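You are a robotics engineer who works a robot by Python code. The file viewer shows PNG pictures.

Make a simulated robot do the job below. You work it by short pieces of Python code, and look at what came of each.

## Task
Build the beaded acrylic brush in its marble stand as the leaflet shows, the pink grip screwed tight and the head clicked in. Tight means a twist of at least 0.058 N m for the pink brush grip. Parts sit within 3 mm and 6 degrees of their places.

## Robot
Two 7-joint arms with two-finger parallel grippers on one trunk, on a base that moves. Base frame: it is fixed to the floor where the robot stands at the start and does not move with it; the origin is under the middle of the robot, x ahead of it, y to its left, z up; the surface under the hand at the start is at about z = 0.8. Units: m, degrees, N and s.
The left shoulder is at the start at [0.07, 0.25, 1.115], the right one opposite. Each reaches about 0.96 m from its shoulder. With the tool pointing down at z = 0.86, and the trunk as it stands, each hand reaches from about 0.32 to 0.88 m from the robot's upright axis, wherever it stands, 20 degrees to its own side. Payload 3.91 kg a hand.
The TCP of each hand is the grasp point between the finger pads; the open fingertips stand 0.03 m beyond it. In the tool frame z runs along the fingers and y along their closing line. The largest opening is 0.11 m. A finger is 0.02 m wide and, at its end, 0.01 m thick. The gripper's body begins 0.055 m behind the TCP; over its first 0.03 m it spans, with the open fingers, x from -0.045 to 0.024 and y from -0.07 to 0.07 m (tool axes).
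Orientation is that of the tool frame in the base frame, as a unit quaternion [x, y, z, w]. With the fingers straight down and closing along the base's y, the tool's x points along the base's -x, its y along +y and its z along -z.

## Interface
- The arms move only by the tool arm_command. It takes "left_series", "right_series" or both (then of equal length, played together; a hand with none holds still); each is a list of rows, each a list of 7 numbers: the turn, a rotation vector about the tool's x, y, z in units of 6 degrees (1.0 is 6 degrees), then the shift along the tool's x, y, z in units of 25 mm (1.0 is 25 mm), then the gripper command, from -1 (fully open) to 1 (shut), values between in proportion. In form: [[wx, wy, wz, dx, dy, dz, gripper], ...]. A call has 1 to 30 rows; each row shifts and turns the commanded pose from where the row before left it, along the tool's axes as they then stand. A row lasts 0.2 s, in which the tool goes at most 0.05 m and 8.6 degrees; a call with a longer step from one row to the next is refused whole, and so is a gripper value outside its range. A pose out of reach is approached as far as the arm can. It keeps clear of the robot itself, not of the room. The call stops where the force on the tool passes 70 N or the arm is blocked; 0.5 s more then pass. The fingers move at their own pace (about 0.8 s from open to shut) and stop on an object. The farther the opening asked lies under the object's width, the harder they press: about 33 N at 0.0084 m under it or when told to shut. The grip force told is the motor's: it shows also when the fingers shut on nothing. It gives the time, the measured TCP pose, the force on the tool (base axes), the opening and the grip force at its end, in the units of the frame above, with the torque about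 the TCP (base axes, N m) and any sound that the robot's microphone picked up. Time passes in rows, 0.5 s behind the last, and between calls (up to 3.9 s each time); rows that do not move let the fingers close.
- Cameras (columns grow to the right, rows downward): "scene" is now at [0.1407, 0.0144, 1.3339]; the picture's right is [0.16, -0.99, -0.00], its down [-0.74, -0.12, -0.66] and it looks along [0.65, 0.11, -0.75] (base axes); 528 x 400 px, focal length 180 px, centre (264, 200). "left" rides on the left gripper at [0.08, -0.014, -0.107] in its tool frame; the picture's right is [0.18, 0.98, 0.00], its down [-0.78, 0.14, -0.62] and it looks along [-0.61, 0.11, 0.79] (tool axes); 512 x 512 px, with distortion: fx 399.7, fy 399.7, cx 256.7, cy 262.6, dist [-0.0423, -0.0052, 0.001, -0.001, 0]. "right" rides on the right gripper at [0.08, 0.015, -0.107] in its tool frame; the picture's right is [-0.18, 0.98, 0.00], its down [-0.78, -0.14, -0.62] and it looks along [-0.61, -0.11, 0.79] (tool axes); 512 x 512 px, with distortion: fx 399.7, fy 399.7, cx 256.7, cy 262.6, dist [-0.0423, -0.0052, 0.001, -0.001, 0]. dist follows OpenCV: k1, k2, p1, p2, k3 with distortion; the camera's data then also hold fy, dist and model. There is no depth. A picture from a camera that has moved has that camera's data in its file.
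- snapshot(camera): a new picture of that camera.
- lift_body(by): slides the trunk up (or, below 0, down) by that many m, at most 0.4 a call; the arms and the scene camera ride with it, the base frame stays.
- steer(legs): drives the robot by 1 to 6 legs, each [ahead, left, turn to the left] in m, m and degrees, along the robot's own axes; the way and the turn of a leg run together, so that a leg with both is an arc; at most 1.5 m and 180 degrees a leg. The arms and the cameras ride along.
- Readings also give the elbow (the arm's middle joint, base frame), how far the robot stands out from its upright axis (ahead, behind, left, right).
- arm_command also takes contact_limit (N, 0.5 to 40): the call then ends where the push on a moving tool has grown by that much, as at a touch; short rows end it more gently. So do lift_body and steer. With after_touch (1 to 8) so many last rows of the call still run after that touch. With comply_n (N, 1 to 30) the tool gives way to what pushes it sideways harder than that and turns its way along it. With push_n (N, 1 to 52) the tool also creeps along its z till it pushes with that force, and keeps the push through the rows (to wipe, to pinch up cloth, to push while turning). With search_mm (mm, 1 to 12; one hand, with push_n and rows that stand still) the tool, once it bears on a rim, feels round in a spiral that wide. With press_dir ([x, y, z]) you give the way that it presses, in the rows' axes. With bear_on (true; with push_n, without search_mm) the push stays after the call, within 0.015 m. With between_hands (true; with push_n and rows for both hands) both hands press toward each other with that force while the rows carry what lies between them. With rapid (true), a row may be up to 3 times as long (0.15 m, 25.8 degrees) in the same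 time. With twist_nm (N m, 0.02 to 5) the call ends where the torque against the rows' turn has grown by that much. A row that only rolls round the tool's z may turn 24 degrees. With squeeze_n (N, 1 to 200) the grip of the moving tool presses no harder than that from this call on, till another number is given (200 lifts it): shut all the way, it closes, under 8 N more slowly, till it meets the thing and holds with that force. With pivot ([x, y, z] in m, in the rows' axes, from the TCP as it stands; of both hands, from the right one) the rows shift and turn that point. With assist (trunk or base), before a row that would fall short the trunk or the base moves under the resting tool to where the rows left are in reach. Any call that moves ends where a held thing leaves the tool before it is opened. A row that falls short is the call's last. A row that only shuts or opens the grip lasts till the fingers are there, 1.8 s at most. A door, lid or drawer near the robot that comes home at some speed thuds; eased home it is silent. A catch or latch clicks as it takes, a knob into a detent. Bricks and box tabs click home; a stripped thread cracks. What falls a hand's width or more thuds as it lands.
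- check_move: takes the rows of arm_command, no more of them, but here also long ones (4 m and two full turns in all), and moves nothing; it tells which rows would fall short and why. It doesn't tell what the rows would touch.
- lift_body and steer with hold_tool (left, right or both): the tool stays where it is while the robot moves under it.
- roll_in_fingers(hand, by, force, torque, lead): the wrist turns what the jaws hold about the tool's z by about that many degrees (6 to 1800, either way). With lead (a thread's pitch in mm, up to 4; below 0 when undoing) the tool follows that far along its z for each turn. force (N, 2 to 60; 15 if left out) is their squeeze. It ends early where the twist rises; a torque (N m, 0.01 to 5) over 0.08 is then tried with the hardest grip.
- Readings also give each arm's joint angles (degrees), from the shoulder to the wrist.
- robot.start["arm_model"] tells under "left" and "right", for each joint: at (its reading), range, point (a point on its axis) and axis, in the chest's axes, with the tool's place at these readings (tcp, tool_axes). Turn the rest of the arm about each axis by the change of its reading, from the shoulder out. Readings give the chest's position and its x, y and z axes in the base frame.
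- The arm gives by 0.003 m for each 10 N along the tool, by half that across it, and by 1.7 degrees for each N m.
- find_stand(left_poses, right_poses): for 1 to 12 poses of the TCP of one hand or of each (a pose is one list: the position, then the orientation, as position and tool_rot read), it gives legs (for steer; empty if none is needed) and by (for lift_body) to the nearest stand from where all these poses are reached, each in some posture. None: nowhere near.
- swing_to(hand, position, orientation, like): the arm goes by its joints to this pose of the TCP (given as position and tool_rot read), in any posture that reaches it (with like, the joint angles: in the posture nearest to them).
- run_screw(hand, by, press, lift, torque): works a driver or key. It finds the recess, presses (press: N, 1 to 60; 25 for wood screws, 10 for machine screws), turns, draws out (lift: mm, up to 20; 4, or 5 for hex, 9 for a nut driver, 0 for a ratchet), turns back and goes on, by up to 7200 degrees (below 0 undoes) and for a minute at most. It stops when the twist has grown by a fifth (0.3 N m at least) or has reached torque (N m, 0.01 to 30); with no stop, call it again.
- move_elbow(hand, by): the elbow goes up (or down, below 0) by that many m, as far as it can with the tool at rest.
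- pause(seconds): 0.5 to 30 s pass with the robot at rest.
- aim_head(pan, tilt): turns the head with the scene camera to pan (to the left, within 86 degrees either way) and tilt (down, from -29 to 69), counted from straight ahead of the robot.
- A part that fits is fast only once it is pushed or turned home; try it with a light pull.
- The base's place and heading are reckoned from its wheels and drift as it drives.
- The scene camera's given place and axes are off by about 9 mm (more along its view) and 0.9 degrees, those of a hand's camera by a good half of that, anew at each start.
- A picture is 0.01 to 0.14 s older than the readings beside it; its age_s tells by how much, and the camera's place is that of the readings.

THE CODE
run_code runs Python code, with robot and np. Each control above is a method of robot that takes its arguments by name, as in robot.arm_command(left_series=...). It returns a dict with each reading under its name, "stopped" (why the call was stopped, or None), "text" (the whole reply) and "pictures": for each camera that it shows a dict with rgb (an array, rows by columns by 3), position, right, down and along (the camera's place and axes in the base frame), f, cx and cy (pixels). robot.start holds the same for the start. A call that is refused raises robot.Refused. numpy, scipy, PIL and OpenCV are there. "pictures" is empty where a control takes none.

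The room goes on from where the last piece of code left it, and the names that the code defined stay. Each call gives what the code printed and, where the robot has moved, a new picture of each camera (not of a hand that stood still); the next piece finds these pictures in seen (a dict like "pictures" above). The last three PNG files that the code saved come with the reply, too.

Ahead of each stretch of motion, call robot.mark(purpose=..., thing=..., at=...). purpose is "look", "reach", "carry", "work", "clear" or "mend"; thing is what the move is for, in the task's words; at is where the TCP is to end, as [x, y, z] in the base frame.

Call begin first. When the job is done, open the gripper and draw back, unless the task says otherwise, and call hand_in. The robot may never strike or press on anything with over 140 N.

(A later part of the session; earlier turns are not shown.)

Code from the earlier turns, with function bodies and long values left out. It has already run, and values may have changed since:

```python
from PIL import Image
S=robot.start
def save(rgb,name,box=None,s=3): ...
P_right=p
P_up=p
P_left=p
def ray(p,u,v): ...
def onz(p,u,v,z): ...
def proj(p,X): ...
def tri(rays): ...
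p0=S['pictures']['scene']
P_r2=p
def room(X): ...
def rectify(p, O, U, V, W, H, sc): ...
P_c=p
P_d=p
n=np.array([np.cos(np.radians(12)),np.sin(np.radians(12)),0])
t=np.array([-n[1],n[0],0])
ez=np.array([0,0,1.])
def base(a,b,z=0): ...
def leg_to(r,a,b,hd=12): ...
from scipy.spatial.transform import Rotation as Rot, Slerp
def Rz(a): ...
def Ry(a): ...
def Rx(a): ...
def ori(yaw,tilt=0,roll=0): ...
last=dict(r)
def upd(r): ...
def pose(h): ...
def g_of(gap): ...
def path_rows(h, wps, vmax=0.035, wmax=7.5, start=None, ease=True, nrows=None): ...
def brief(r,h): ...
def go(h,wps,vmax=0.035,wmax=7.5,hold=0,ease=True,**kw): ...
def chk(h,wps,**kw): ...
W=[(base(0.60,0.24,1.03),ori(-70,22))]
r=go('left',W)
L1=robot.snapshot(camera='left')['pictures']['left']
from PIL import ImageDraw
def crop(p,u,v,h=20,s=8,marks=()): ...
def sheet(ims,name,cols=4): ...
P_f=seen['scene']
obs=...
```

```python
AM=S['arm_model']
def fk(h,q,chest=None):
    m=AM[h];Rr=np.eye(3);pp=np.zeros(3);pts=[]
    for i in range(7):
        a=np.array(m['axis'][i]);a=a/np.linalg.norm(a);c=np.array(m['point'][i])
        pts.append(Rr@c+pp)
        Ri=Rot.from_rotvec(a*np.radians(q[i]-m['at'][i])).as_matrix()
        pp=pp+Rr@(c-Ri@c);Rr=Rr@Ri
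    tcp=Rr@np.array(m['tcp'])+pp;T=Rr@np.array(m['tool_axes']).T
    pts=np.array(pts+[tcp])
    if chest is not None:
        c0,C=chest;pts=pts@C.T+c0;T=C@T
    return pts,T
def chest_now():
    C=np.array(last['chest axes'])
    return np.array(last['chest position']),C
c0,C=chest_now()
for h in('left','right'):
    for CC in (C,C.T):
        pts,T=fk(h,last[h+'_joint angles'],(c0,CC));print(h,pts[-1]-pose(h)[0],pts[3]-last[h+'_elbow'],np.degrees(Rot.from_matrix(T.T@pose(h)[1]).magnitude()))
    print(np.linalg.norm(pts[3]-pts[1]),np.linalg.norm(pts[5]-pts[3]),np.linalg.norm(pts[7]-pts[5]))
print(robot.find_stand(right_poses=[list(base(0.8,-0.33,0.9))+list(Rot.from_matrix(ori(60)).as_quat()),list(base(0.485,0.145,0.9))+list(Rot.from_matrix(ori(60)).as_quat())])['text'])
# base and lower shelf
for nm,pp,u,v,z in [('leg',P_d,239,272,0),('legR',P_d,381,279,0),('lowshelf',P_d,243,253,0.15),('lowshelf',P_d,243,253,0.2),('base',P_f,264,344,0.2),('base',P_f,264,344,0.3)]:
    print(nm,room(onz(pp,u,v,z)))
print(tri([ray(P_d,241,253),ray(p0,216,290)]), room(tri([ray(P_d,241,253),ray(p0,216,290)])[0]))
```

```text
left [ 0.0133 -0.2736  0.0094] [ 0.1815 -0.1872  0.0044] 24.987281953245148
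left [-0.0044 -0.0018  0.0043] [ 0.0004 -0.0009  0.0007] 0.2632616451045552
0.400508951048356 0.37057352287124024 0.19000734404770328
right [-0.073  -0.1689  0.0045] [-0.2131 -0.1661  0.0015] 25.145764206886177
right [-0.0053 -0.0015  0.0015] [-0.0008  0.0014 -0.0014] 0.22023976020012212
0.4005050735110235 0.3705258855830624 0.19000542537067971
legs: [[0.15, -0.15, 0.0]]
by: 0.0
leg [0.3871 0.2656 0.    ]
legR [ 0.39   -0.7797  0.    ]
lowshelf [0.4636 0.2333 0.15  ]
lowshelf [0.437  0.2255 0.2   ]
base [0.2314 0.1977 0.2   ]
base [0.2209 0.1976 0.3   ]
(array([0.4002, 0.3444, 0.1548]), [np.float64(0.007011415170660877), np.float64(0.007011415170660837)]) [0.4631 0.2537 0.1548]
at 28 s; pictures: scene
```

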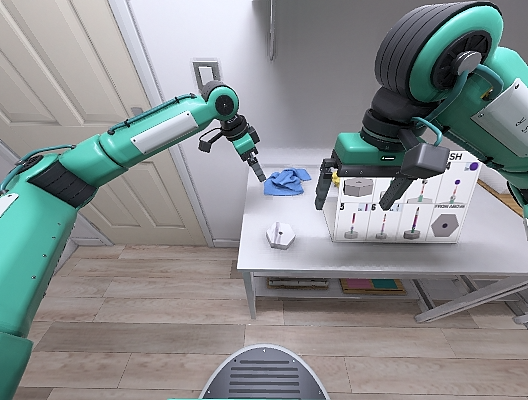

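```python
from scipy.optimize import least_squares
def chest_now(): return np.array(last['chest position']),np.array(last['chest axes']).T
def chest_at(a,b,h,z): return base(a,b,z)+Rz(12+h)@np.array([0.004,0.003,0]),Rz(12+h)
def swivel(pts,h):
    s,e,w=pts[1],pts[3],pts[5];u=(w-s)/np.linalg.norm(w-s)
    out=np.cross(u,ez)*(1 if h=='right' else -1);out/=np.linalg.norm(out);up=ez-u*(u@ez);up/=np.linalg.norm(up)
    return np.degrees(np.arctan2((e-s)@up,(e-s)@out))
def ik(h,p,R,sw,chest,q0):
    rg=np.array(AM[h]['range'])
    def f(q):
        pts,T=fk(h,q,chest)
        return np.r_[(pts[-1]-p)*1000,np.degrees(Rot.from_matrix(T.T@R).as_rotvec())*3,(swivel(pts,h)-sw)*0.1]
    s=least_squares(f,np.clip(q0,rg[:,0]+.1,rg[:,1]-.1),bounds=(rg[:,0],rg[:,1]),max_nfev=40)
    return s.x,np.linalg.norm(s.fun[:6])
# obstacles as point clouds in room coords
def grid(a,b,c,s=0.015):
    ax=[np.linspace(x[0],x[1],max(2,int(abs(x[1]-x[0])/s)+1)) if x[0]!=x[1] else np.array([x[0]]) for x in (a,b,c)]
    return np.stack(np.meshgrid(*ax),-1).reshape(-1,3)
lf=grid((0,1),(-0.47,-0.03),(0,0),0.015);lf=np.c_[0.455+0.145*lf[:,0],lf[:,1],0.8+0.28*lf[:,0]]
OB=dict(leaf=np.r_[lf,grid((0.63,0.63),(-0.42,-0.08),(0.8,1.0))],shelf=grid((0.63,0.9),(-1.2,0.27),(1.365,1.365),0.02),wall=grid((0.905,0.905),(-0.9,0.5),(0.8,1.4),0.02),
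  brk=np.array([[0.9-0.2*a,tt,1.24+0.125*a] for a in np.linspace(0,1,15) for tt in(0.17,-0.76)]),lamp=grid((0.6,0.8),(-0.9,-0.78),(1.23,1.27)))
from scipy.spatial import cKDTree
TR={k:cKDTree(v) for k,v in OB.items()}
M=np.array([n,t,ez])
def spheres(pts,T,h='right',gap=0.04):
    out=[]
    for a,b,ra,rb in((pts[1],pts[3],0.07,0.062),(pts[3],pts[5],0.062,0.055),(pts[5],pts[7]-0.11*T[:,2],0.062,0.045)):
        for s in np.linspace(0,1,12): out.append(np.r_[a+(b-a)*s,ra+(rb-ra)*s])
    sg=1 if h=='right' else -1
    for c in[(0.085,0.015*sg,-0.112,0.028),(-0.01,0.04,-0.08,0.038),(-0.01,-0.04,-0.08,0.038),(0,gap/2+.008,0.02,0.013),(0,-gap/2-.008,0.02,0.013),(0,gap/2+.008,-0.02,0.015),(0,-gap/2-.008,-0.02,0.015)]:
        out.append(np.r_[pts[7]+T@np.array(c[:3]),c[3]])
    return np.array(out)
def clear(pts,T,h='right'):
    s=spheres(pts,T,h);c=s[:,:3]@M.T
    return {k:round(float((tr.query(c)[0]-s[:,3]).min()),3) for k,tr in TR.items()}
tg=dict(bead=(0.745,-0.34,0.84,75),bead2=(0.745,-0.45,0.84,75),stem=(0.8,-0.33,0.87,75),up=(0.76,-0.33,1.02,75),mid=(0.76,-0.08,1.02,75),corner=(0.71,0.1,1.02,75),stand=(0.485,0.145,1.04,75),standlow=(0.485,0.145,0.88,75))
for st in[(0.09,-0.27,35,1.16),(0.09,-0.35,45,1.16),(0.09,-0.35,45,1.23)]:
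  ch=chest_at(*st)
  for sw in(10,30):
    q=np.array(last['right_joint angles']);print(st,sw)
    for k,v in tg.items():
        q,e=ik('right',base(*v[:3]),ori(v[3]),sw,ch,q);pts,T=fk('right',q,ch)
        print('  ',k,np.round(q),round(e,1),'elbow',np.round(room(pts[3]),2),clear(pts,T))
```

```text
(0.09, -0.27, 35, 1.16) 10
   bead [ 118.   64. -147.  112.  -96.   57. -172.] 19.0 elbow [ 0.63 -0.63  1.23] {'leaf': 0.031, 'shelf': 0.072, 'wall': 0.093, 'brk': 0.138, 'lamp': 0.091}
   bead2 [ 121.   82. -147.  116. -109.   68. -172.] 46.9 elbow [ 0.57 -0.72  1.18] {'leaf': 0.02, 'shelf': 0.132, 'wall': 0.102, 'brk': 0.168, 'lamp': 0.023}
   stem [ 120.   60. -147.  105.  -93.   58. -172.] 35.4 elbow [ 0.64 -0.61  1.25] {'leaf': 0.066, 'shelf': 0.054, 'wall': 0.049, 'brk': 0.14, 'lamp': 0.112}
   up [  96.   73.  -90.  112.  -90.   96. -172.] 33.8 elbow [ 0.62 -0.66  1.18] {'leaf': 0.075, 'shelf': 0.094, 'wall': 0.083, 'brk': 0.165, 'lamp': 0.067}
   mid [  93.   39.  -87.   86.  -88.   95. -172.] 2.4 elbow [ 0.69 -0.44  1.18] {'leaf': 0.031, 'shelf': 0.093, 'wall': 0.068, 'brk': 0.208, 'lamp': 0.279}
   corner [  99.   13.  -99.   62.  -79.   88. -171.] 0.0 elbow [ 0.65 -0.27  1.22] {'leaf': 0.065, 'shelf': 0.085, 'wall': 0.116, 'brk': 0.082, 'lamp': 0.382}
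   stand [ 101.    2.  -94.   81.  -78.   88. -142.] 0.0 elbow [ 0.61 -0.2   1.24] {'leaf': 0.088, 'shelf': 0.067, 'wall': 0.234, 'brk': 0.193, 'lamp': 0.398}
   standlow [  89.    1. -103.   80.  -88.   77. -141.] 0.0 elbow [ 0.61 -0.19  1.15] {'leaf': -0.005, 'shelf': 0.152, 'wall': 0.232, 'brk': 0.29, 'lamp': 0.4}
(0.09, -0.27, 35, 1.16) 30
   bead [ 118.   64. -147.  112.  -96.   57. -172.] 19.0 elbow [ 0.63 -0.63  1.23] {'leaf': 0.031, 'shelf': 0.072, 'wall': 0.093, 'brk': 0.138, 'lamp': 0.091}
   bead2 [ 121.   82. -147.  116. -109.   68. -172.] 46.9 elbow [ 0.57 -0.72  1.18] {'leaf': 0.02, 'shelf': 0.132, 'wall': 0.102, 'brk': 0.168, 'lamp': 0.023}
   stem [ 120.   60. -147.  105.  -93.   58. -172.] 35.4 elbow [ 0.64 -0.61  1.25] {'leaf': 0.066, 'shelf': 0.054, 'wall': 0.049, 'brk': 0.14, 'lamp': 0.112}
   up [  97.   73.  -91.  112.  -90.   96. -172.] 33.8 elbow [ 0.62 -0.66  1.18] {'leaf': 0.075, 'shelf': 0.094, 'wall': 0.083, 'brk': 0.163, 'lamp': 0.066}
   mid [  95.   39.  -91.   87.  -86.   93. -172.] 2.6 elbow [ 0.69 -0.44  1.19] {'leaf': 0.04, 'shelf': 0.093, 'wall': 0.068, 'brk': 0.208, 'lamp': 0.277}
   corner [ 101.   12. -104.   62.  -74.   85. -172.] 0.4 elbow [ 0.64 -0.26  1.24] {'leaf': 0.075, 'shelf': 0.068, 'wall': 0.116, 'brk': 0.083, 'lamp': 0.382}
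   stand [ 113.   -0. -110.   81.  -63.   76. -147.] 0.0 elbow [ 0.58 -0.2   1.31] {'leaf': 0.144, 'shelf': 0.011, 'wall': 0.263, 'brk': 0.191, 'lamp': 0.399}
   standlow [ 101.   -3. -119.   80.  -72.   64. -144.] 0.0 elbow [ 0.59 -0.17  1.23] {'leaf': 0.037, 'shelf': 0.082, 'wall': 0.255, 'brk': 0.269, 'lamp': 0.401}
(0.09, -0.35, 45, 1.16) 10
   bead [ 120.   72. -147.  112.  -93.   61. -172.] 5.5 elbow [ 0.67 -0.65  1.21] {'leaf': 0.038, 'shelf': 0.09, 'wall': 0.084, 'brk': 0.118, 'lamp': 0.067}
   bead2 [ -31.  124.  -19.  118.  -91.   31. -172.] 19.3 elbow [ 0.64 -0.62  1.34] {'leaf': 0.029, 'shelf': -0.035, 'wall': 0.094, 'brk': 0.09, 'lamp': 0.111}
   stem [ -56.  113.   30.  106.  -90.   61. -172.] 22.3 elbow [ 0.68 -0.63  1.24] {'leaf': 0.083, 'shelf': 0.064, 'wall': 0.041, 'brk': 0.115, 'lamp': 0.089}
   up [ -66.  102.   70.  112.  -86.   92. -172.] 16.1 elbow [ 0.66 -0.68  1.2 ] {'leaf': 0.081, 'shelf': 0.094, 'wall': 0.075, 'brk': 0.122, 'lamp': 0.042}
   mid [ -66.  140.   59.   85.  -70.   78. -172.] 1.0 elbow [ 0.69 -0.44  1.28] {'leaf': 0.087, 'shelf': 0.021, 'wall': 0.067, 'brk': 0.208, 'lamp': 0.267}
   corner [ -66.  147.   60.   86.  -69.   56. -165.] 91.8 elbow [ 0.68 -0.39  1.29] {'leaf': 0.047, 'shelf': 0.011, 'wall': 0.121, 'brk': 0.178, 'lamp': 0.293}
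   stand [ -66.  147.   69.  107.  -75.   47. -141.] 147.4 elbow [ 0.68 -0.39  1.3 ] {'leaf': 0.02, 'shelf': 0.008, 'wall': 0.161, 'brk': 0.237, 'lamp': 0.294}
   standlow [ -66.  147.   53.  111.  -82.   30. -139.] 191.6 elbow [ 0.68 -0.39  1.29] {'leaf': -0.019, 'shelf': 0.013, 'wall': 0.159, 'brk': 0.309, 'lamp': 0.293}
(0.09, -0.35, 45, 1.16) 30
   bead [ 120.   72. -147.  112.  -93.   61. -172.] 5.5 elbow [ 0.67 -0.65  1.21] {'leaf': 0.038, 'shelf': 0.09, 'wall': 0.084, 'brk': 0.118, 'lamp': 0.067}
   bead2 [ -31.  125.  -19.  118.  -90.   30. -172.] 19.3 elbow [ 0.64 -0.62  1.34] {'leaf': 0.029, 'shelf': -0.038, 'wall': 0.094, 'brk': 0.093, 'lamp': 0.116}
   stem [ -55.  113.   29.  106.  -90.   60. -172.] 22.3 elbow [ 0.68 -0.63  1.24] {'leaf': 0.083, 'shelf': 0.062, 'wall': 0.041, 'brk': 0.115, 'lamp': 0.09}
   up [ -66.  102.   70.  112.  -86.   92. -172.] 16.1 elbow [ 0.66 -0.68  1.2 ] {'leaf': 0.081, 'shelf': 0.094, 'wall': 0.075, 'brk': 0.122, 'lamp': 0.042}
   mid [ -66.  140.   59.   85.  -70.   78. -172.] 1.0 elbow [ 0.69 -0.44  1.28] {'leaf': 0.087, 'shelf': 0.021, 'wall': 0.067, 'brk': 0.207, 'lamp': 0.267}
   corner [ -66.  147.   60.   86.  -69.   56. -165.] 91.8 elbow [ 0.68 -0.39  1.29] {'leaf': 0.047, 'shelf': 0.011, 'wall': 0.121, 'brk': 0.178, 'lamp': 0.293}
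   stand [ -66.  147.   69.  107.  -75.   47. -141.] 147.4 elbow [ 0.68 -0.39  1.3 ] {'leaf': 0.02, 'shelf': 0.008, 'wall': 0.161, 'brk': 0.237, 'lamp': 0.294}
   standlow [ -66.  147.   53.  111.  -82.   30. -139.] 191.6 elbow [ 0.68 -0.39  1.29] {'leaf': -0.019, 'shelf': 0.013, 'wall': 0.159, 'brk': 0.309, 'lamp': 0.293}
(0.09, -0.35, 45, 1.23) 10
   bead [ 107.   68. -145.  107.  -95.   51. -172.] 1.4 elbow [ 0.69 -0.62  1.26] {'leaf': 0.041, 'shelf': 0.039, 'wall': 0.082, 'brk': 0.105, 'lamp': 0.097}
   bead2 [ 112.   86. -147.  113. -110.   59. -172.] 23.5 elbow [ 0.63 -0.73  1.23] {'leaf': 0.031, 'shelf': 0.074, 'wall': 0.093, 'brk': 0.096, 'lamp': -0.01}
   stem [ 112.   65. -147.  102.  -93.   52. -172.] 18.0 elbow [ 0.69 -0.6   1.28] {'leaf': 0.086, 'shelf': 0.02, 'wall': 0.039, 'brk': 0.11, 'lamp': 0.114}
   up [ 117.   77. -125.  113.  -90.   81. -172.] 14.5 elbow [ 0.66 -0.68  1.27] {'leaf': 0.081, 'shelf': 0.034, 'wall': 0.075, 'brk': 0.07, 'lamp': 0.04}
   mid [  97.   43. -104.   85.  -84.   82. -169.] 0.0 elbow [ 0.71 -0.44  1.26] {'leaf': 0.088, 'shelf': 0.041, 'wall': 0.066, 'brk': 0.207, 'lamp': 0.261}
   corner [  93.   16. -101.   56.  -82.   84. -171.] 0.0 elbow [ 0.65 -0.26  1.25] {'leaf': 0.076, 'shelf': 0.055, 'wall': 0.116, 'brk': 0.082, 'lamp': 0.341}
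   stand [  95.    5.  -99.   73.  -82.   84. -143.] 0.0 elbow [ 0.61 -0.2   1.27] {'leaf': 0.118, 'shelf': 0.039, 'wall': 0.237, 'brk': 0.192, 'lamp': 0.347}
   standlow [  83.    2. -106.   67.  -90.   73. -144.] 0.0 elbow [ 0.59 -0.19  1.18] {'leaf': 0.016, 'shelf': 0.128, 'wall': 0.25, 'brk': 0.286, 'lamp': 0.347}
(0.09, -0.35, 45, 1.23) 30
   bead [ 109.   67. -147.  107.  -95.   50. -172.] 1.2 elbow [ 0.69 -0.62  1.27] {'leaf': 0.041, 'shelf': 0.035, 'wall': 0.082, 'brk': 0.106, 'lamp': 0.101}
   bead2 [ 112.   86. -147.  113. -110.   59. -172.] 23.5 elbow [ 0.63 -0.73  1.23] {'leaf': 0.031, 'shelf': 0.074, 'wall': 0.093, 'brk': 0.096, 'lamp': -0.009}
   stem [ 112.   65. -147.  102.  -93.   52. -172.] 18.0 elbow [ 0.69 -0.6   1.28] {'leaf': 0.086, 'shelf': 0.02, 'wall': 0.039, 'brk': 0.11, 'lamp': 0.114}
   up [ 120.   77. -128.  113.  -90.   80. -172.] 14.5 elbow [ 0.66 -0.68  1.27] {'leaf': 0.081, 'shelf': 0.029, 'wall': 0.075, 'brk': 0.068, 'lamp': 0.041}
   mid [ 110.   38. -126.   85.  -71.   70. -172.] 0.0 elbow [ 0.7  -0.42  1.33] {'leaf': 0.088, 'shelf': -0.027, 'wall': 0.066, 'brk': 0.207, 'lamp': 0.276}
   corner [  99.   14. -114.   56.  -71.   78. -172.] 0.2 elbow [ 0.65 -0.26  1.28] {'leaf': 0.076, 'shelf': 0.02, 'wall': 0.116, 'brk': 0.083, 'lamp': 0.343}
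   stand [ 106.    1. -116.   73.  -66.   72. -146.] 0.0 elbow [ 0.58 -0.2   1.34] {'leaf': 0.153, 'shelf': -0.006, 'wall': 0.261, 'brk': 0.189, 'lamp': 0.347}
   standlow [  93.   -2. -123.   67.  -73.   62. -146.] 0.0 elbow [ 0.57 -0.17  1.24] {'leaf': 0.047, 'shelf': 0.074, 'wall': 0.269, 'brk': 0.267, 'lamp': 0.347}
at 28 s; pictures: none, as the robot has not moved
```

```python
def quick(h,p,R,sw,chest):
    c0,C=chest;s=c0+C@np.array(AM[h]['point'][1]);w=p-0.19*R[:,2];d=np.linalg.norm(w-s)
    if d>0.755: return None
    u=(w-s)/d;a=(0.4005**2-0.3705**2+d*d)/(2*d);rr=np.sqrt(0.4005**2-a*a)
    out=np.cross(u,ez)*(1 if h=='right' else -1);out/=np.linalg.norm(out);up=ez-u*(u@ez);up/=np.linalg.norm(up)
    e=s+a*u+rr*(np.cos(np.radians(sw))*out+np.sin(np.radians(sw))*up)
    return np.array([s,s,s,e,e,w,w,p])
def armclear(pts,T,h='right'):
    s=spheres(pts,T,h)[:28];c=s[:,:3]@M.T
    return min(float((tr.query(c)[0]-s[:,3]).min()) for k,tr in TR.items() if k!='wall')
tg=dict(bead=(0.745,-0.34,0.84),bead2=(0.745,-0.45,0.84),stem=(0.8,-0.33,0.87),up=(0.76,-0.33,1.0),mid=(0.76,-0.12,1.0),corner=(0.71,0.08,1.0),stand=(0.485,0.145,1.02),standlow=(0.485,0.145,0.87))
res=[]
sws=np.arange(-10,91,10)
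for a0 in(0.0,0.05,0.1):
 for t0 in np.arange(-0.45,0.01,0.075):
  for hh in(0,15,30,45,60):
   for zc in(1.12,1.18,1.24,1.3):
    ch=chest_at(a0,t0,hh,zc);Cc=[]
    ok=all(quick('right',base(*v),ori(-90),0,ch) is not None for v in tg.values())
    if not ok: continue
    Cc=np.array([[armclear(quick('right',base(*v),ori(-90),sw,ch),ori(-90)) for sw in sws] for v in tg.values()])
    res.append((Cc.min(0).max(),Cc.max(1).min(),a0,t0,hh,zc,sws[Cc.min(0).argmax()],Cc))
res.sort(key=lambda x:-x[0])
for x in res[:15]: print(np.round(x[:7],3))
print(np.round(res[0][7]*1000))
res.sort(key=lambda x:-x[1])
for x in res[:10]: print(np.round(x[:7],3))
print(np.round(res[0][7]*1000))
```

```text
[  0.031   0.043   0.05   -0.45   60.      1.3   -10.   ]
[ 0.031  0.043  0.    -0.45  60.     1.18  10.   ]
[ 0.029  0.05   0.05  -0.375 45.     1.24   0.   ]
[ 0.028  0.051  0.05  -0.375 45.     1.3    0.   ]
[ 0.027  0.05   0.1   -0.3   30.     1.3    0.   ]
[ 0.025  0.041  0.    -0.45  60.     1.12  10.   ]
[ 0.025  0.033  0.05  -0.3   30.     1.12  30.   ]
[ 0.024  0.034  0.    -0.375 60.     1.12  30.   ]
[ 0.024  0.049  0.    -0.45  60.     1.24   0.   ]
[ 0.023  0.056  0.05  -0.45  60.     1.24   0.   ]
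[ 0.022  0.039  0.05  -0.3   30.     1.18  20.   ]
[ 0.022  0.034  0.    -0.375 60.     1.18  20.   ]
[ 0.021  0.052  0.05  -0.375 45.     1.18  10.   ]
[  0.02    0.04    0.1    -0.375  45.      1.3   -10.   ]
[ 0.019  0.029  0.05  -0.225 15.     1.12  50.   ]
[[ 31.  40.  51.  57.  25.  -3. -30. -50. -52. -47. -52.]
 [ 59.  20. -16. -16.   8.  -6. -35. -54. -53. -52. -57.]
 [ 59.  73.  77.  44.  14. -16. -43. -53. -51. -57. -55.]
 [ 43.  36.  12. -34. -49. -51. -49. -47. -54. -50. -46.]
 [ 79.  50.  17. -16. -49. -54. -47. -49. -51. -49. -48.]
 [ 78.  61.  40.  20.   3.  -8. -11.  -8.  -3.   5.  13.]
 [ 87.  69.  46.  31.  29.  41.  62.  85. 104. 120. 133.]
 [ 41.  45.  50.  56.  64.  74.  83.  93. 102. 110. 117.]]
[ 0.015  0.057  0.05  -0.45  60.     1.18  10.   ]
[ 0.     0.057  0.1   -0.375 45.     1.18  10.   ]
[-0.003  0.057  0.1   -0.375 60.     1.24  10.   ]
[-0.004  0.057  0.1   -0.45  60.     1.18  10.   ]
[-0.006  0.057  0.1   -0.375 45.     1.12  20.   ]
[-0.017  0.057  0.1   -0.375 60.     1.18  20.   ]
[-0.002  0.057  0.1   -0.3   45.     1.18  20.   ]
[ 0.023  0.056  0.05  -0.45  60.     1.24   0.   ]
[-0.003  0.056  0.05  -0.45  60.     1.12  20.   ]
[-0.009  0.055  0.1   -0.45  60.     1.12  20.   ]
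[[ 36.  45.  52.  57.  57.  26.  -9. -35. -52. -50. -47.]
 [ 61.  61.  21. -20. -13.  20. -14. -43. -54. -47. -46.]
 [ 69.  74.  75.  73.  56.  17. -15. -39. -54. -46. -46.]
 [ 75.  41.  35.  17. -29. -51. -48. -50. -50. -50. -44.]
 [ 14.  43.  72.  36.  -1. -32. -49. -52. -49. -47. -31.]
 [ 21.  42.  64.  72.  52.  36.  26.  26.  29.  35.  42.]
 [ 30.  59.  89.  69.  56.  56.  68.  89. 113. 132. 144.]
 [-17.  -5.  15.  31.  43.  56.  68.  81.  94. 104. 114.]]
at 28 s; pictures: none, as the robot has not moved
```

```python
def jac(h,q,chest):
    m=AM[h];Rr=np.eye(3);pp=np.zeros(3);A=[];Pp=[]
    for i in range(7):
        a=np.array(m['axis'][i]);a=a/np.linalg.norm(a);c=np.array(m['point'][i])
        Pp.append(Rr@c+pp);A.append(Rr@a)
        Ri=Rot.from_rotvec(a*np.radians(q[i]-m['at'][i])).as_matrix()
        pp=pp+Rr@(c-Ri@c);Rr=Rr@Ri
    tcp=Rr@np.array(m['tcp'])+pp;T=Rr@np.array(m['tool_axes']).T
    c0,C=chest;A=np.array(A);Pp=np.array(Pp)
    J=np.r_[C@np.cross(A,tcp-Pp).T,C@A.T]
    return J,C@tcp+c0,C@T
def simulate(h,q,chest,wps,w=np.ones(7),step=0.02):
    q=np.array(q,float);out=[]
    J,p,R=jac(h,q,chest)
    for wp in wps:
        p1,R1=np.array(wp[0]),wp[1];rv=Rot.from_matrix(R.T@R1).as_rotvec()
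        N=int(max(np.linalg.norm(p1-p)/step,np.linalg.norm(rv)/0.08))+1
        for k in range(1,N+1):
            pt=p+(p1-p)*k/N;Rt=R@Rot.from_rotvec(rv*k/N).as_matrix()
            for it in range(2):
                J,pc,Rc=jac(h,q,chest);e=np.r_[pt-pc,Rot.from_matrix(Rt@Rc.T).as_rotvec()]
                Wi=np.diag(1/w);q=q+np.degrees(Wi@J.T@np.linalg.solve(J@Wi@J.T+1e-6*np.eye(6),e))
            out.append((q.copy(),k==N))
        p,R=p1,R1
    return out
ch=chest_now()
q0=[92.2,53.5,-64.6,108.1,100.4,-115.2,57.3]
print('start',swivel(fk('left',q0,ch)[0],'left'),'actual',last['left_joint angles'],swivel(fk('left',last['left_joint angles'],ch)[0],'left'))
for w in(np.ones(7),np.array([4,4,2,2,1,1,1.])):
    o=simulate('left',q0,ch,W,w);print(np.round(o[-1][0],1),swivel(fk('left',o[-1][0],ch)[0],'left'))
print('right',swivel(fk('right',S['right_joint angles'],ch)[0],'right'),swivel(fk('right',last['right_joint angles'],ch)[0],'right'))
# overlay the model on a scene picture
im=Image.fromarray(seen['scene']['rgb']).resize((1584,1200),Image.BICUBIC);d=ImageDraw.Draw(im)
for h in('left','right'):
    pts,T=fk(h,last[h+'_joint angles'],ch)
    for s in spheres(pts,T,h,0.11):
        dep=(s[:3]-seen['scene']['position'])@seen['scene']['along']
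        if dep>0.08:
            u,v=proj(seen['scene'],s[:3])[0]*3;rr=3*179.5*s[3]/dep;d.ellipse([u-rr,v-rr,u+rr,v+rr],outline=(255,0,0))
for k in('leaf','brk'):
    for u,v in proj(seen['scene'],OB[k]@M)*3: d.point((u,v),fill=(0,0,255))
im.save('a.png')
```

```text
start -16.751653602447558 actual [86.9, 27.5, -72.2, 92.4, 90.1, -84.5, -6.0] -13.799313982429661
[ 82.5  25.8 -66.5  91.3  86.1 -88.4  -7.2] -19.50053539511842
[ 87.3  27.4 -73.4  91.3  90.6 -83.5  -7. ] -12.85494908644218
right -16.4488395240536 -16.368516673864914
at 28 s; pictures: a.png
```

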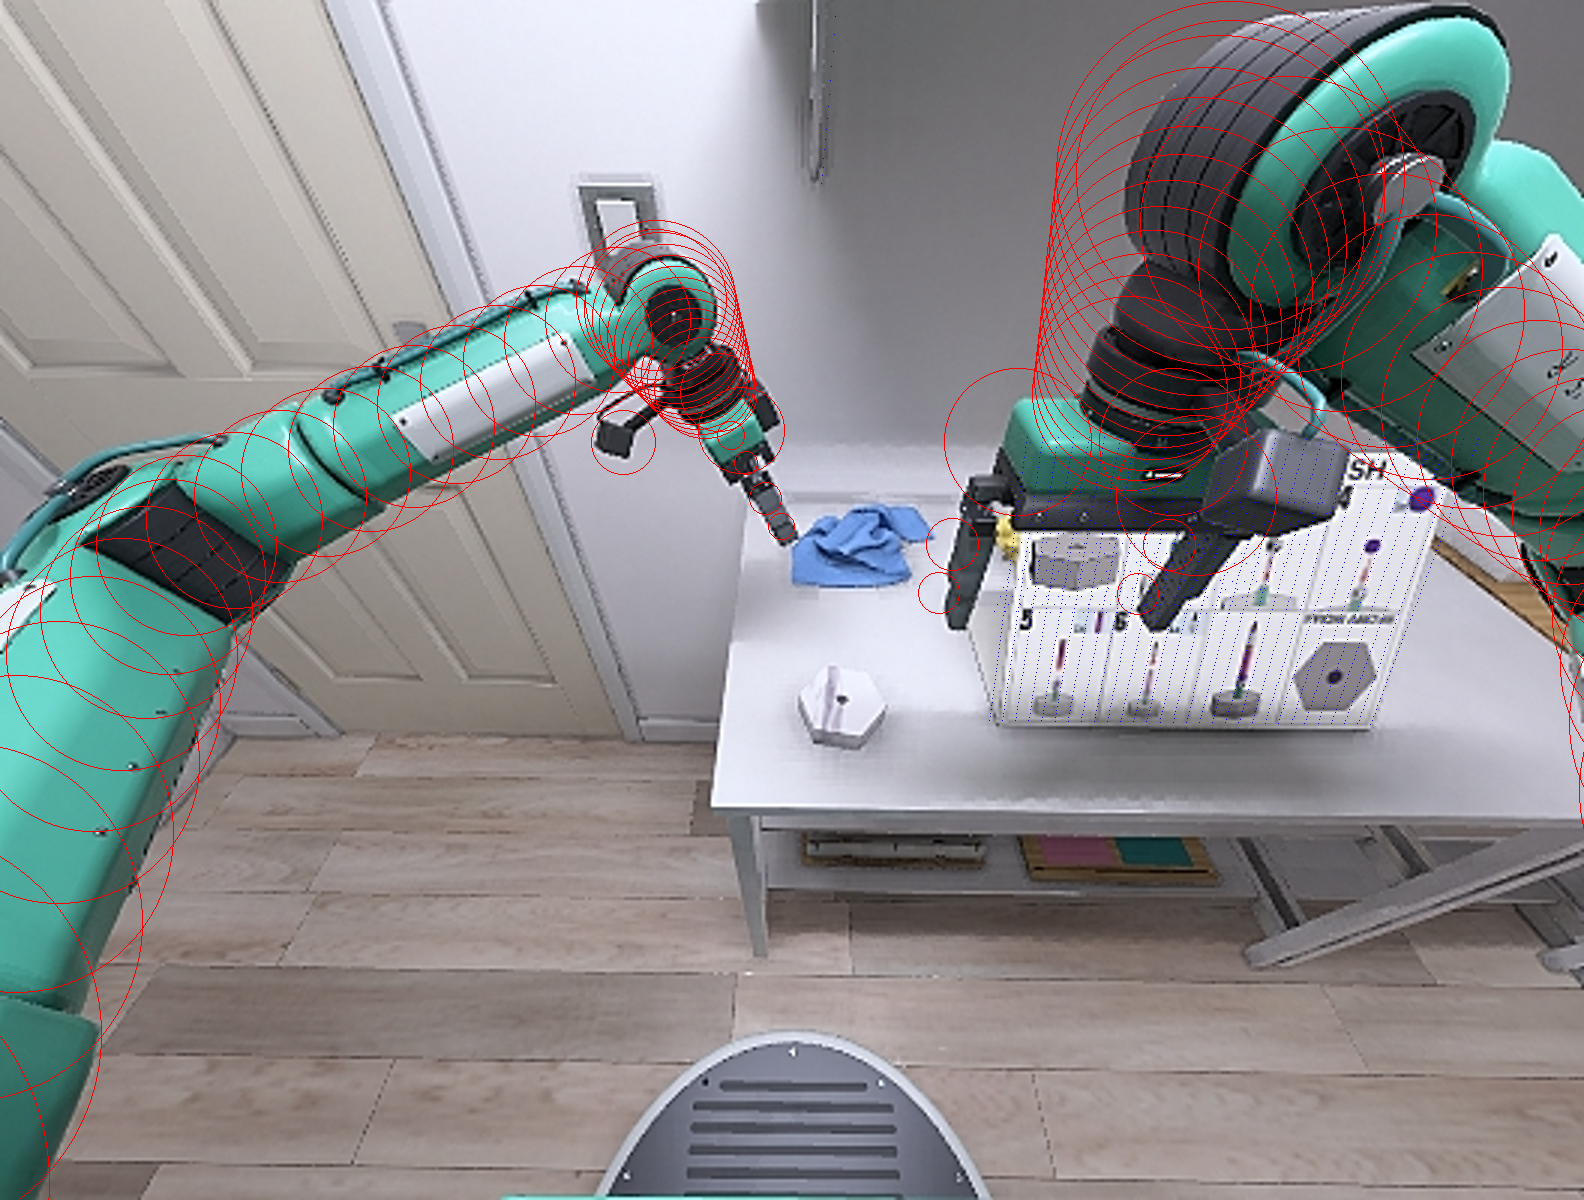

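```python
WW=np.array([4,4,2,2,1,1,1.])
def spheres(pts,T,h='right',gap=0.04):
    s_=np.linspace(0,1,12)[:,None];out=[]
    for a,b,ra,rb in((pts[1],pts[3],0.065,0.057),(pts[3],pts[5],0.052,0.048),(pts[5],pts[7]-0.11*T[:,2],0.062,0.045)):
        out.append(np.c_[a+(b-a)*s_,ra+(rb-ra)*s_])
    sg=1 if h=='right' else -1
    c=np.array([(0.085,0.015*sg,-0.112,0.028),(-0.01,0.04,-0.08,0.038),(-0.01,-0.04,-0.08,0.038),(0,gap/2+.008,0.02,0.013),(0,-gap/2-.008,0.02,0.013),(0,gap/2+.008,-0.02,0.015),(0,-gap/2-.008,-0.02,0.015)])
    out.append(np.c_[pts[7]+c[:,:3]@T.T,c[:,3]])
    return np.concatenate(out)
ALL=cKDTree(np.concatenate([v for k,v in OB.items() if k!='wall']))
def armclear(pts,T,h='right'):
    s=spheres(pts,T,h)[:26];return float((ALL.query(s[:,:3]@M.T)[0]-s[:,3]).min())
def route(zu=1.0,yaw=-90):
    return [(base(*v),ori(yaw)) for v in[(0.485,0.145,0.87),(0.485,0.145,1.03),(0.68,0.1,zu),(0.76,-0.03,zu),(0.76,-0.25,zu),(0.745,-0.34,0.92),(0.745,-0.34,0.84),(0.745,-0.44,0.84),(0.8,-0.46,0.87),(0.8,-0.33,0.87)]]
import time;t1=time.time()
res=[];rg=np.array(AM['right']['range'])
for a0,t0,hh in[(0.05,-0.45,60),(0.0,-0.45,60),(0.05,-0.375,45),(0.1,-0.375,45),(0.1,-0.3,30),(0.05,-0.3,30),(0.08,-0.38,35),(0.02,-0.38,50),(0.1,-0.25,15),(0.1,-0.32,20)]:
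  for zc in(1.12,1.18,1.24,1.3):
    ch=chest_at(a0,t0,hh,zc);Wp=route()
    if any(quick('right',p,R,0,ch) is None for p,R in Wp): continue
    q=np.array([90,10,-90,80,-80,80,0.])
    for sw in(-5,5,15,25,35,45):
        q,e=ik('right',*Wp[0],sw,ch,q)
        if e>0.5: continue
        o=simulate('right',q,ch,Wp[1:],WW,0.05)
        cl=[armclear(*fk('right',x[0],ch)) for x in [(q,)]+o]
        Q=np.array([x[0] for x in o]);jm=min((Q-rg[:,0]).min(),(rg[:,1]-Q).min())
        res.append((min(cl),a0,t0,hh,zc,sw,jm,np.argmin(cl),len(cl)))
res.sort(key=lambda x:-x[0])
for x in res[:25]:print(np.round(x,3))
print(time.time()-t1)
```

```text
[ 0.05   0.05  -0.45  60.     1.12  35.    -1.086  0.    31.   ]
[ 0.041  0.05  -0.375 45.     1.12  25.    16.918  0.    31.   ]
[ 0.039  0.    -0.45  60.     1.12  25.    17.805 23.    31.   ]
[ 0.039  0.    -0.45  60.     1.12  35.    -0.352 23.    31.   ]
[ 0.037  0.02  -0.38  50.     1.12  35.    -0.461 23.    31.   ]
[ 0.036  0.02  -0.38  50.     1.12  25.    17.272 23.    31.   ]
[  0.035   0.     -0.45   60.      1.12   45.    -25.662  16.     31.   ]
[ 0.035  0.05  -0.45  60.     1.12  25.    17.118  0.    31.   ]
[ 0.034  0.05  -0.3   30.     1.12  35.     1.387 25.    31.   ]
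[ 0.034  0.    -0.45  60.     1.12  15.    19.996 15.    31.   ]
[ 0.032  0.02  -0.38  50.     1.3   -5.    26.268 27.    31.   ]
[ 0.032  0.05  -0.3   30.     1.24  15.    12.68  25.    31.   ]
[ 0.031  0.05  -0.375 45.     1.12  35.    -0.036 28.    31.   ]
[ 0.031  0.05  -0.3   30.     1.18  15.    14.05  26.    31.   ]
[ 0.031  0.    -0.45  60.     1.18  25.    14.566 27.    31.   ]
[ 0.03   0.05  -0.3   30.     1.3   -5.    12.887 23.    31.   ]
[ 0.03   0.1   -0.375 45.     1.12  35.    -2.313 28.    31.   ]
[ 0.03   0.05  -0.45  60.     1.18  25.    12.901 28.    31.   ]
[ 0.03   0.02  -0.38  50.     1.3    5.    30.123 18.    31.   ]
[ 0.029  0.05  -0.3   30.     1.3    5.    12.105 18.    31.   ]
[ 0.029  0.    -0.45  60.     1.18  35.    -4.219 15.    31.   ]
[ 0.028  0.05  -0.3   30.     1.12  25.    13.44  23.    31.   ]
[ 0.028  0.05  -0.3   30.     1.18  25.    12.334 25.    31.   ]
[ 0.028  0.05  -0.3   30.     1.24   5.    13.929 26.    31.   ]
[ 0.026  0.05  -0.3   30.     1.18   5.    15.072 23.    31.   ]
36.34286665916443
at 28 s; pictures: none, as the robot has not moved
```

```python
pics=dict(p0=(p0,0),up=(P_up,0),right=(P_right,0),r2=(P_r2,0),left=(P_left,0),c=(P_c,1),d=(P_d,2),f=(P_f,3))
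OBS=dict(shelfL=dict(up=(101.3,185.5),c=(112,30.3)),shelfR=dict(up=(515.7,182.2),right=(221.5,67.7),r2=(114.3,134.5),c=(501.7,36)),
 brk2=dict(up=(379,210),right=(130.5,105),c=(364,74)),brk3=dict(up=(440.5,206.5),right=(188,96.5),r2=(69.5,164.5),c=(427,73)),brk1=dict(up=(165.7,219.3),c=(167.7,79.5),d=(247.3,48.5),f=(271,60),p0=(187,39)),
 leafTL=dict(p0=(259.5,138.3),c=(225.3,139.5),d=(293.7,113),up=(223.8,307.3)),
 lampR=dict(up=(450,215),right=(189,100.5),r2=(68,171),c=(420.5,74)),
 FL=dict(p0=(156,270),c=(151.5,245.3),d=(214.7,199.5),left=(330.7,350.5),f=(237.3,267.7)),BL=dict(p0=(193,159),c=(174.3,170),d=(235,139.5),f=(249,166.5),left=(443,286)),
 hole=dict(p0=(206.7,229.5),c=(191.7,212),d=(249.5,177.7),f=(280.5,232.7),left=(415.5,388)),
 leafBR=dict(p0=(387,230),c=(326,200),f=(458.5,242.5),right=(191.3,257.3)),FR=dict(c=(404,204.5),d=(481.5,210.5),right=(250,208.5),p0=(507,252)))
sheet([crop(pics[k][0],*uv,h=12,s=7,marks=[uv]) for nm in('FL','BL','hole','leafBR','FR') for k,uv in OBS[nm].items()],'a.png',8)
names=list(OBS)
X0=np.array([tri([ray(pics[k][0],*uv) for k,uv in OBS[nm].items()])[0] for nm in names])
def adj(p,dm,dst=None):
    Rc=np.array([p['right'],p['down'],p['along']]).T;pos=np.array(p['position'])+Rc@dm[:3];Rc=Rc@Rot.from_rotvec(dm[3:6]).as_matrix()
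    if dst is not None:
        Z=Rot.from_rotvec([0,0,dst[2]]).as_matrix();pos=Z@pos+[dst[0],dst[1],0];Rc=Z@Rc
    q=dict(p);q.update(position=pos,right=Rc[:,0],down=Rc[:,1],along=Rc[:,2]);return q
def f(x):
    dm=x[:6];st=np.r_[x[6:15],0,0,0].reshape(4,3);X=x[15:].reshape(-1,3);out=[dm[:3]/0.006,dm[3:]/0.01,(st[:3]/[0.008,0.008,0.012]).ravel()]
    for i,nm in enumerate(names):
        for k,uv in OBS[nm].items(): out.append((proj(adj(pics[k][0],dm,st[pics[k][1]]),X[i])[0]-uv)/0.6)
        if nm in('FL','BL','FR'): out.append([(X[i,2]-0.8)/0.006])
    return np.concatenate(out)
s=least_squares(f,np.r_[np.zeros(15),X0.ravel()],loss='soft_l1')
print(s.x[:6],np.degrees(s.x[3:6]),s.x[6:15],np.sqrt(np.mean(s.fun**2)))
DMS=s.x[:6]
for nm,X in zip(names,s.x[15:].reshape(-1,3)):print(nm,room(X))
```

```text
[-0.0015 -0.0069  0.0208  0.0021 -0.0009 -0.0045] [ 0.1181 -0.0539 -0.2556] [ 0.0018 -0.0027 -0.0051  0.0012  0.0012  0.0089  0.0013 -0.0029  0.0002] 0.5843356103531285
shelfL [0.6654 0.2394 1.3801]
shelfR [ 0.684  -1.2085  1.3805]
brk2 [ 0.9085 -0.7803  1.2386]
brk3 [ 0.916  -1.1832  1.2371]
brk1 [0.9159 0.1846 1.236 ]
leafTL [ 0.6129 -0.029   1.0666]
lampR [ 0.7099 -0.9207  1.2499]
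FL [0.369  0.2823 0.7998]
BL [0.8986 0.2864 0.8021]
hole [0.4763 0.1462 0.8351]
leafBR [ 0.4557 -0.4363  0.8192]
FR [ 0.3705 -0.7849  0.8001]
at 28 s; pictures: a.png
```

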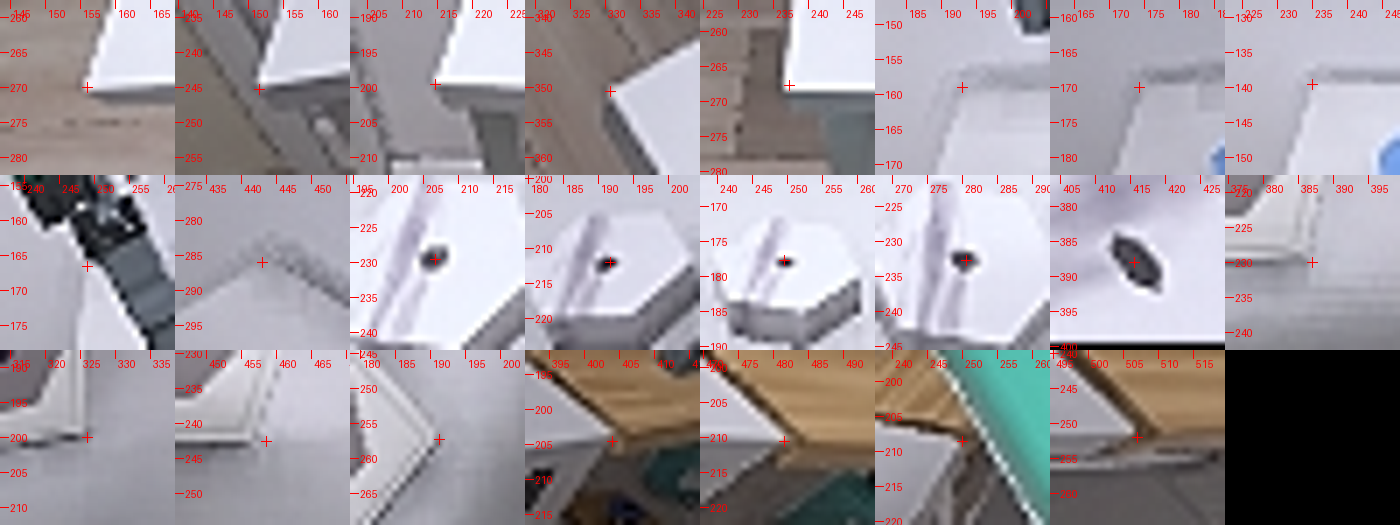

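```python
print(room(onz(adj(P_f,DMS),458,242.5,0.8)),room(onz(adj(P_f,DMS),333.5,241,0.8)),room(onz(adj(p0,DMS),386.5,230,0.8)))
lf=grid((0,1),(-0.46,-0.028),(0,0),0.015);lf=np.c_[0.465+0.15*lf[:,0],lf[:,1],0.8+0.27*lf[:,0]]
OB=dict(leaf=np.r_[lf,grid((0.635,0.635),(-0.41,-0.08),(0.8,1.0))],shelf=grid((0.66,0.9),(-1.2,0.25),(1.378,1.378),0.02),wall=grid((0.905,0.905),(-0.9,0.5),(0.8,1.4),0.02),
  brk=np.array([[0.91-0.21*a,tt,1.235+0.14*a] for a in np.linspace(0,1,15) for tt in(0.18,-0.775)]),lamp=grid((0.67,0.85),(-0.95,-0.81),(1.23,1.28)))
TR={k:cKDTree(v) for k,v in OB.items()}
ALL=cKDTree(np.concatenate([v for k,v in OB.items() if k!='wall']))
def route(zu=1.0,yaw=-90):
    return [(base(*v),ori(yaw)) for v in[(0.48,0.146,0.87),(0.48,0.146,1.03),(0.69,0.1,zu),(0.76,-0.02,zu),(0.76,-0.25,zu),(0.75,-0.34,0.92),(0.745,-0.34,0.84),(0.745,-0.44,0.84),(0.8,-0.46,0.87),(0.8,-0.33,0.87)]]
def evalst(x,verbose=False):
    a0,t0,hh,zc,sw,zu=x
    ch=chest_at(a0,t0,hh,zc);Wp=route(zu)
    s=ch[0]+ch[1]@np.array(AM['right']['point'][1])
    dmax=max(np.linalg.norm(p+0.19*ez-s) for p,R in Wp)
    if dmax>0.745: return -0.05-(dmax-0.745)
    q,e=ik('right',*Wp[0],sw,ch,np.array([95,5,-100,75,-80,80,20.]))
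    if e>0.5: return -0.1
    o=simulate('right',q,ch,Wp[1:],WW,0.06)
    cl=[armclear(*fk('right',x[0],ch)) for x in [(q,)]+o]
    Q=np.array([x[0] for x in o]);jm=min((Q-rg[:,0]).min(),(rg[:,1]-Q).min())
    if verbose:
        for x,c in zip([(q,True)]+o,cl):
            pts,T=fk('right',x[0],ch);print(np.round(room(pts[7]),2),np.round(x[0]),round(swivel(pts,'right')),np.round(room(pts[3]),2),round(c,3),clear(pts,T))
    return min(cl)-max(0,12-jm)*0.002-max(0,a0-0.09)-max(0,hh-55)*0.002
t1=time.time();rng=np.random.default_rng(0);best=[]
for x in([0.05,-0.375,45,1.12,25,1.0],[0.05,-0.33,35,1.27,5,1.0]):
    x=np.array(x);v=evalst(x);sg=np.array([0.02,0.03,5,0.03,5,0.015])
    for it in range(130):
        y=x+sg*rng.normal(size=6)*(1 if it<80 else 0.4);w=evalst(y)
        if w>v:x,v=y,w
    print(x,v,time.time()-t1);best.append((v,x))
evalst(max(best,key=lambda b:b[0])[1],True)
```

```text
[ 0.4688 -0.4591  0.8   ] [ 0.4678 -0.0362  0.8   ] [ 0.4677 -0.446   0.8   ]
[ 0.0905 -0.3907 43.5616  1.0882 27.6126  1.0508] 0.049206183384353765 30.983034133911133
[ 0.0647 -0.3597 48.696   1.2739  9.1649  0.9553] 0.05189904563721835 58.82330632209778
[0.48 0.15 0.87] [  78.    6. -106.   63.  -93.   70.   18.] 9 [ 0.57 -0.19  1.19] 0.055 {'leaf': 0.055, 'shelf': 0.152, 'wall': 0.279, 'brk': 0.313, 'lamp': 0.44}
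[0.48 0.15 0.92] [  82.    7. -103.   67.  -92.   74.   20.] 8 [ 0.58 -0.2   1.22] 0.077 {'leaf': 0.077, 'shelf': 0.122, 'wall': 0.266, 'brk': 0.279, 'lamp': 0.439}
[0.48 0.15 0.98] [  86.    9. -100.   71.  -90.   78.   21.] 7 [ 0.59 -0.2   1.24] 0.096 {'leaf': 0.107, 'shelf': 0.096, 'wall': 0.258, 'brk': 0.243, 'lamp': 0.438}
[0.48 0.15 1.03] [ 89.  10. -97.  72. -88.  83.  21.] 6 [ 0.59 -0.2   1.27] 0.072 {'leaf': 0.139, 'shelf': 0.072, 'wall': 0.253, 'brk': 0.209, 'lamp': 0.438}
[0.53 0.13 1.01] [ 88.  13. -99.  70. -89.  81.  16.] 7 [ 0.61 -0.22  1.26] 0.072 {'leaf': 0.114, 'shelf': 0.072, 'wall': 0.237, 'brk': 0.184, 'lamp': 0.434}
[0.58 0.12 0.99] [  87.   16. -100.   67.  -88.   79.    9.] 7 [ 0.62 -0.24  1.25] 0.075 {'leaf': 0.09, 'shelf': 0.075, 'wall': 0.225, 'brk': 0.169, 'lamp': 0.43}
[0.64 0.11 0.97] [  86.   18. -101.   61.  -88.   78.    2.] 8 [ 0.63 -0.25  1.24] 0.075 {'leaf': 0.075, 'shelf': 0.082, 'wall': 0.19, 'brk': 0.159, 'lamp': 0.426}
[0.69 0.1  0.96] [  84.   19. -101.   54.  -87.   76.   -6.] 10 [ 0.63 -0.26  1.23] 0.07 {'leaf': 0.07, 'shelf': 0.091, 'wall': 0.137, 'brk': 0.151, 'lamp': 0.425}
[0.71 0.06 0.96] [  85.   25. -102.   60.  -87.   75.   -6.] 10 [ 0.65 -0.29  1.24] 0.08 {'leaf': 0.065, 'shelf': 0.084, 'wall': 0.114, 'brk': 0.158, 'lamp': 0.408}
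[0.74 0.02 0.96] [  85.   31. -102.   65.  -87.   75.   -7.] 11 [ 0.67 -0.33  1.24] 0.078 {'leaf': 0.059, 'shelf': 0.078, 'wall': 0.091, 'brk': 0.172, 'lamp': 0.388}
[ 0.76 -0.02  0.96] [  86.   37. -103.   69.  -88.   74.   -9.] 11 [ 0.68 -0.37  1.24] 0.073 {'leaf': 0.067, 'shelf': 0.073, 'wall': 0.068, 'brk': 0.193, 'lamp': 0.364}
[ 0.76 -0.08  0.96] [  86.   45. -104.   79.  -89.   73.   -7.] 12 [ 0.69 -0.43  1.25] 0.067 {'leaf': 0.054, 'shelf': 0.067, 'wall': 0.068, 'brk': 0.24, 'lamp': 0.32}
[ 0.76 -0.14  0.96] [  87.   53. -105.   87.  -91.   72.   -7.] 12 [ 0.7  -0.48  1.26] 0.062 {'leaf': 0.054, 'shelf': 0.062, 'wall': 0.067, 'brk': 0.252, 'lamp': 0.27}
[ 0.76 -0.19  0.96] [  88.   61. -106.   94.  -92.   72.   -8.] 12 [ 0.69 -0.54  1.26] 0.058 {'leaf': 0.054, 'shelf': 0.058, 'wall': 0.067, 'brk': 0.2, 'lamp': 0.215}
[ 0.76 -0.25  0.96] [  88.   69. -107.   99.  -94.   72.  -10.] 13 [ 0.68 -0.59  1.26] 0.057 {'leaf': 0.054, 'shelf': 0.057, 'wall': 0.067, 'brk': 0.154, 'lamp': 0.162}
[ 0.75 -0.3   0.94] [  87.   75. -110.  103.  -96.   69.  -12.] 14 [ 0.66 -0.63  1.26] 0.059 {'leaf': 0.044, 'shelf': 0.059, 'wall': 0.073, 'brk': 0.128, 'lamp': 0.125}
[ 0.75 -0.34  0.92] [  87.   80. -112.  105.  -98.   66.  -14.] 16 [ 0.65 -0.66  1.26] 0.06 {'leaf': 0.037, 'shelf': 0.06, 'wall': 0.078, 'brk': 0.11, 'lamp': 0.092}
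[ 0.75 -0.34  0.88] [  84.   77. -115.  103.  -99.   60.  -13.] 20 [ 0.66 -0.65  1.26] 0.066 {'leaf': 0.035, 'shelf': 0.066, 'wall': 0.08, 'brk': 0.121, 'lamp': 0.106}
[ 0.74 -0.34  0.84] [  82.   74. -118.  100. -100.   55.  -12.] 25 [ 0.66 -0.63  1.25] 0.052 {'leaf': 0.032, 'shelf': 0.075, 'wall': 0.082, 'brk': 0.136, 'lamp': 0.124}
[ 0.74 -0.39  0.84] [  82.   81. -120.  102. -101.   54.  -16.] 26 [ 0.64 -0.67  1.25] 0.052 {'leaf': 0.032, 'shelf': 0.07, 'wall': 0.082, 'brk': 0.113, 'lamp': 0.087}
[ 0.74 -0.44  0.84] [  82.   87. -121.  103. -101.   52.  -21.] 28 [ 0.62 -0.7   1.26] 0.056 {'leaf': 0.043, 'shelf': 0.069, 'wall': 0.082, 'brk': 0.1, 'lamp': 0.059}
[ 0.77 -0.45  0.86] [  83.   88. -119.  100.  -97.   55.  -27.] 26 [ 0.62 -0.71  1.26] 0.056 {'leaf': 0.072, 'shelf': 0.068, 'wall': 0.055, 'brk': 0.098, 'lamp': 0.056}
[ 0.8  -0.46  0.87] [  84.   88. -117.   96.  -94.   57.  -32.] 24 [ 0.62 -0.71  1.26] 0.055 {'leaf': 0.101, 'shelf': 0.067, 'wall': 0.028, 'brk': 0.097, 'lamp': 0.055}
[ 0.8  -0.42  0.87] [  84.   83. -117.   95.  -94.   58.  -28.] 24 [ 0.64 -0.68  1.26] 0.065 {'leaf': 0.088, 'shelf': 0.065, 'wall': 0.028, 'brk': 0.104, 'lamp': 0.074}
[ 0.8  -0.37  0.87] [  84.   78. -116.   94.  -94.   58.  -24.] 23 [ 0.65 -0.65  1.26] 0.066 {'leaf': 0.087, 'shelf': 0.066, 'wall': 0.027, 'brk': 0.119, 'lamp': 0.102}
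[ 0.8  -0.33  0.87] [  84.   73. -115.   92.  -93.   59.  -21.] 22 [ 0.67 -0.62  1.25] 0.07 {'leaf': 0.087, 'shelf': 0.07, 'wall': 0.027, 'brk': 0.14, 'lamp': 0.134}
at 28 s; pictures: none, as the robot has not moved
```

```python
robot.mark(purpose="reach",thing="green stem",at=list(base(0.44,-0.165,1.12)))
r=upd(robot.lift_body(by=0.15,hold_tool='both'))
print(r['text'])
def state(h='right'):
    pts,T=fk(h,last[h+'_joint angles'],chest_now());print(h,'swivel',round(swivel(pts,h),1),'elbow',room(pts[3]),clear(pts,T,h))
state('right');state('left')
# predicted clearances during the drive
for s_ in np.linspace(0,1,6):
    hh=0.6+48*s_;c=np.array([-0.033,0.189])*(1-s_)+np.array([0.065,-0.36])*s_+np.array([-0.058,-0.01])*4*s_*(1-s_)
    ch=chest_at(c[0],c[1],hh,last['chest position'][2])
    print(round(s_,1),clear(*fk('right',last['right_joint angles'],ch)),clear(*fk('left',last['left_joint angles'],ch),'left'))
```

```text
clock: 31.0
left_position: [0.5362, 0.359, 1.0298]
left_tool_rot: [0.475, 0.859, -0.094, 0.167]
left_wrist_force: [0.1, -0.6, 0.0]
left_moment: [-0.01, 0.02, 0.0]
left_finger_gap: 0.1101
left_grip_force: 0.2
left_joint angles: [75.3, 28.8, -78.3, 93.2, 80.4, -73.2, -8.1]
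left_elbow: [0.2389, 0.689, 1.1815]
right_position: [0.3434, 0.1166, 1.1212]
right_tool_rot: [-0.11, 0.994, -0.001, -0.002]
right_wrist_force: [-0.5, 0.1, 0.5]
right_moment: [0.05, 0.0, 0.01]
right_finger_gap: 0.1099
right_grip_force: 0.1
right_joint angles: [77.6, 43.3, -68.0, 134.4, -87.1, 105.9, -90.3]
right_elbow: [0.3949, -0.2351, 1.2121]
trunk travel left (down, up): [-0.705, 0.235]
robot x, y, heading: [-0.0721, 0.1776, 12.6]
stands out: [0.704, 0.29, 0.502, 0.591]
chest position: [-0.0703, 0.1837, 1.2685]
chest axes: [[0.9762, 0.2169, -0.004], [-0.2169, 0.9762, 0.0003], [0.0039, 0.0005, 1.0]]
head pan, tilt: [0.1, 45.0]
right swivel -14.3 elbow [ 0.3384 -0.3136  1.2104] {'leaf': 0.232, 'shelf': 0.249, 'wall': 0.487, 'brk': 0.313, 'lamp': 0.54}
left swivel -12.2 elbow [0.3806 0.6232 1.1816] {'leaf': 0.238, 'shelf': 0.137, 'wall': 0.241, 'brk': 0.183, 'lamp': 1.031}
0.0 {'leaf': 0.231, 'shelf': 0.247, 'wall': 0.485, 'brk': 0.312, 'lamp': 0.537} {'leaf': 0.237, 'shelf': 0.133, 'wall': 0.239, 'brk': 0.18, 'lamp': 1.029}
0.2 {'leaf': 0.199, 'shelf': 0.245, 'wall': 0.446, 'brk': 0.332, 'lamp': 0.465} {'leaf': 0.224, 'shelf': 0.154, 'wall': 0.279, 'brk': 0.199, 'lamp': 1.014}
0.4 {'leaf': 0.146, 'shelf': 0.196, 'wall': 0.379, 'brk': 0.347, 'lamp': 0.406} {'leaf': 0.214, 'shelf': 0.18, 'wall': 0.319, 'brk': 0.222, 'lamp': 0.999}
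0.6 {'leaf': 0.103, 'shelf': 0.147, 'wall': 0.307, 'brk': 0.359, 'lamp': 0.362} {'leaf': 0.204, 'shelf': 0.21, 'wall': 0.357, 'brk': 0.247, 'lamp': 0.982}
0.8 {'leaf': 0.085, 'shelf': 0.115, 'wall': 0.233, 'brk': 0.343, 'lamp': 0.338} {'leaf': 0.191, 'shelf': 0.237, 'wall': 0.392, 'brk': 0.271, 'lamp': 0.958}
1.0 {'leaf': 0.094, 'shelf': 0.092, 'wall': 0.158, 'brk': 0.325, 'lamp': 0.326} {'leaf': 0.173, 'shelf': 0.26, 'wall': 0.421, 'brk': 0.294, 'lamp': 0.925}
at 31 s; pictures: scene
```

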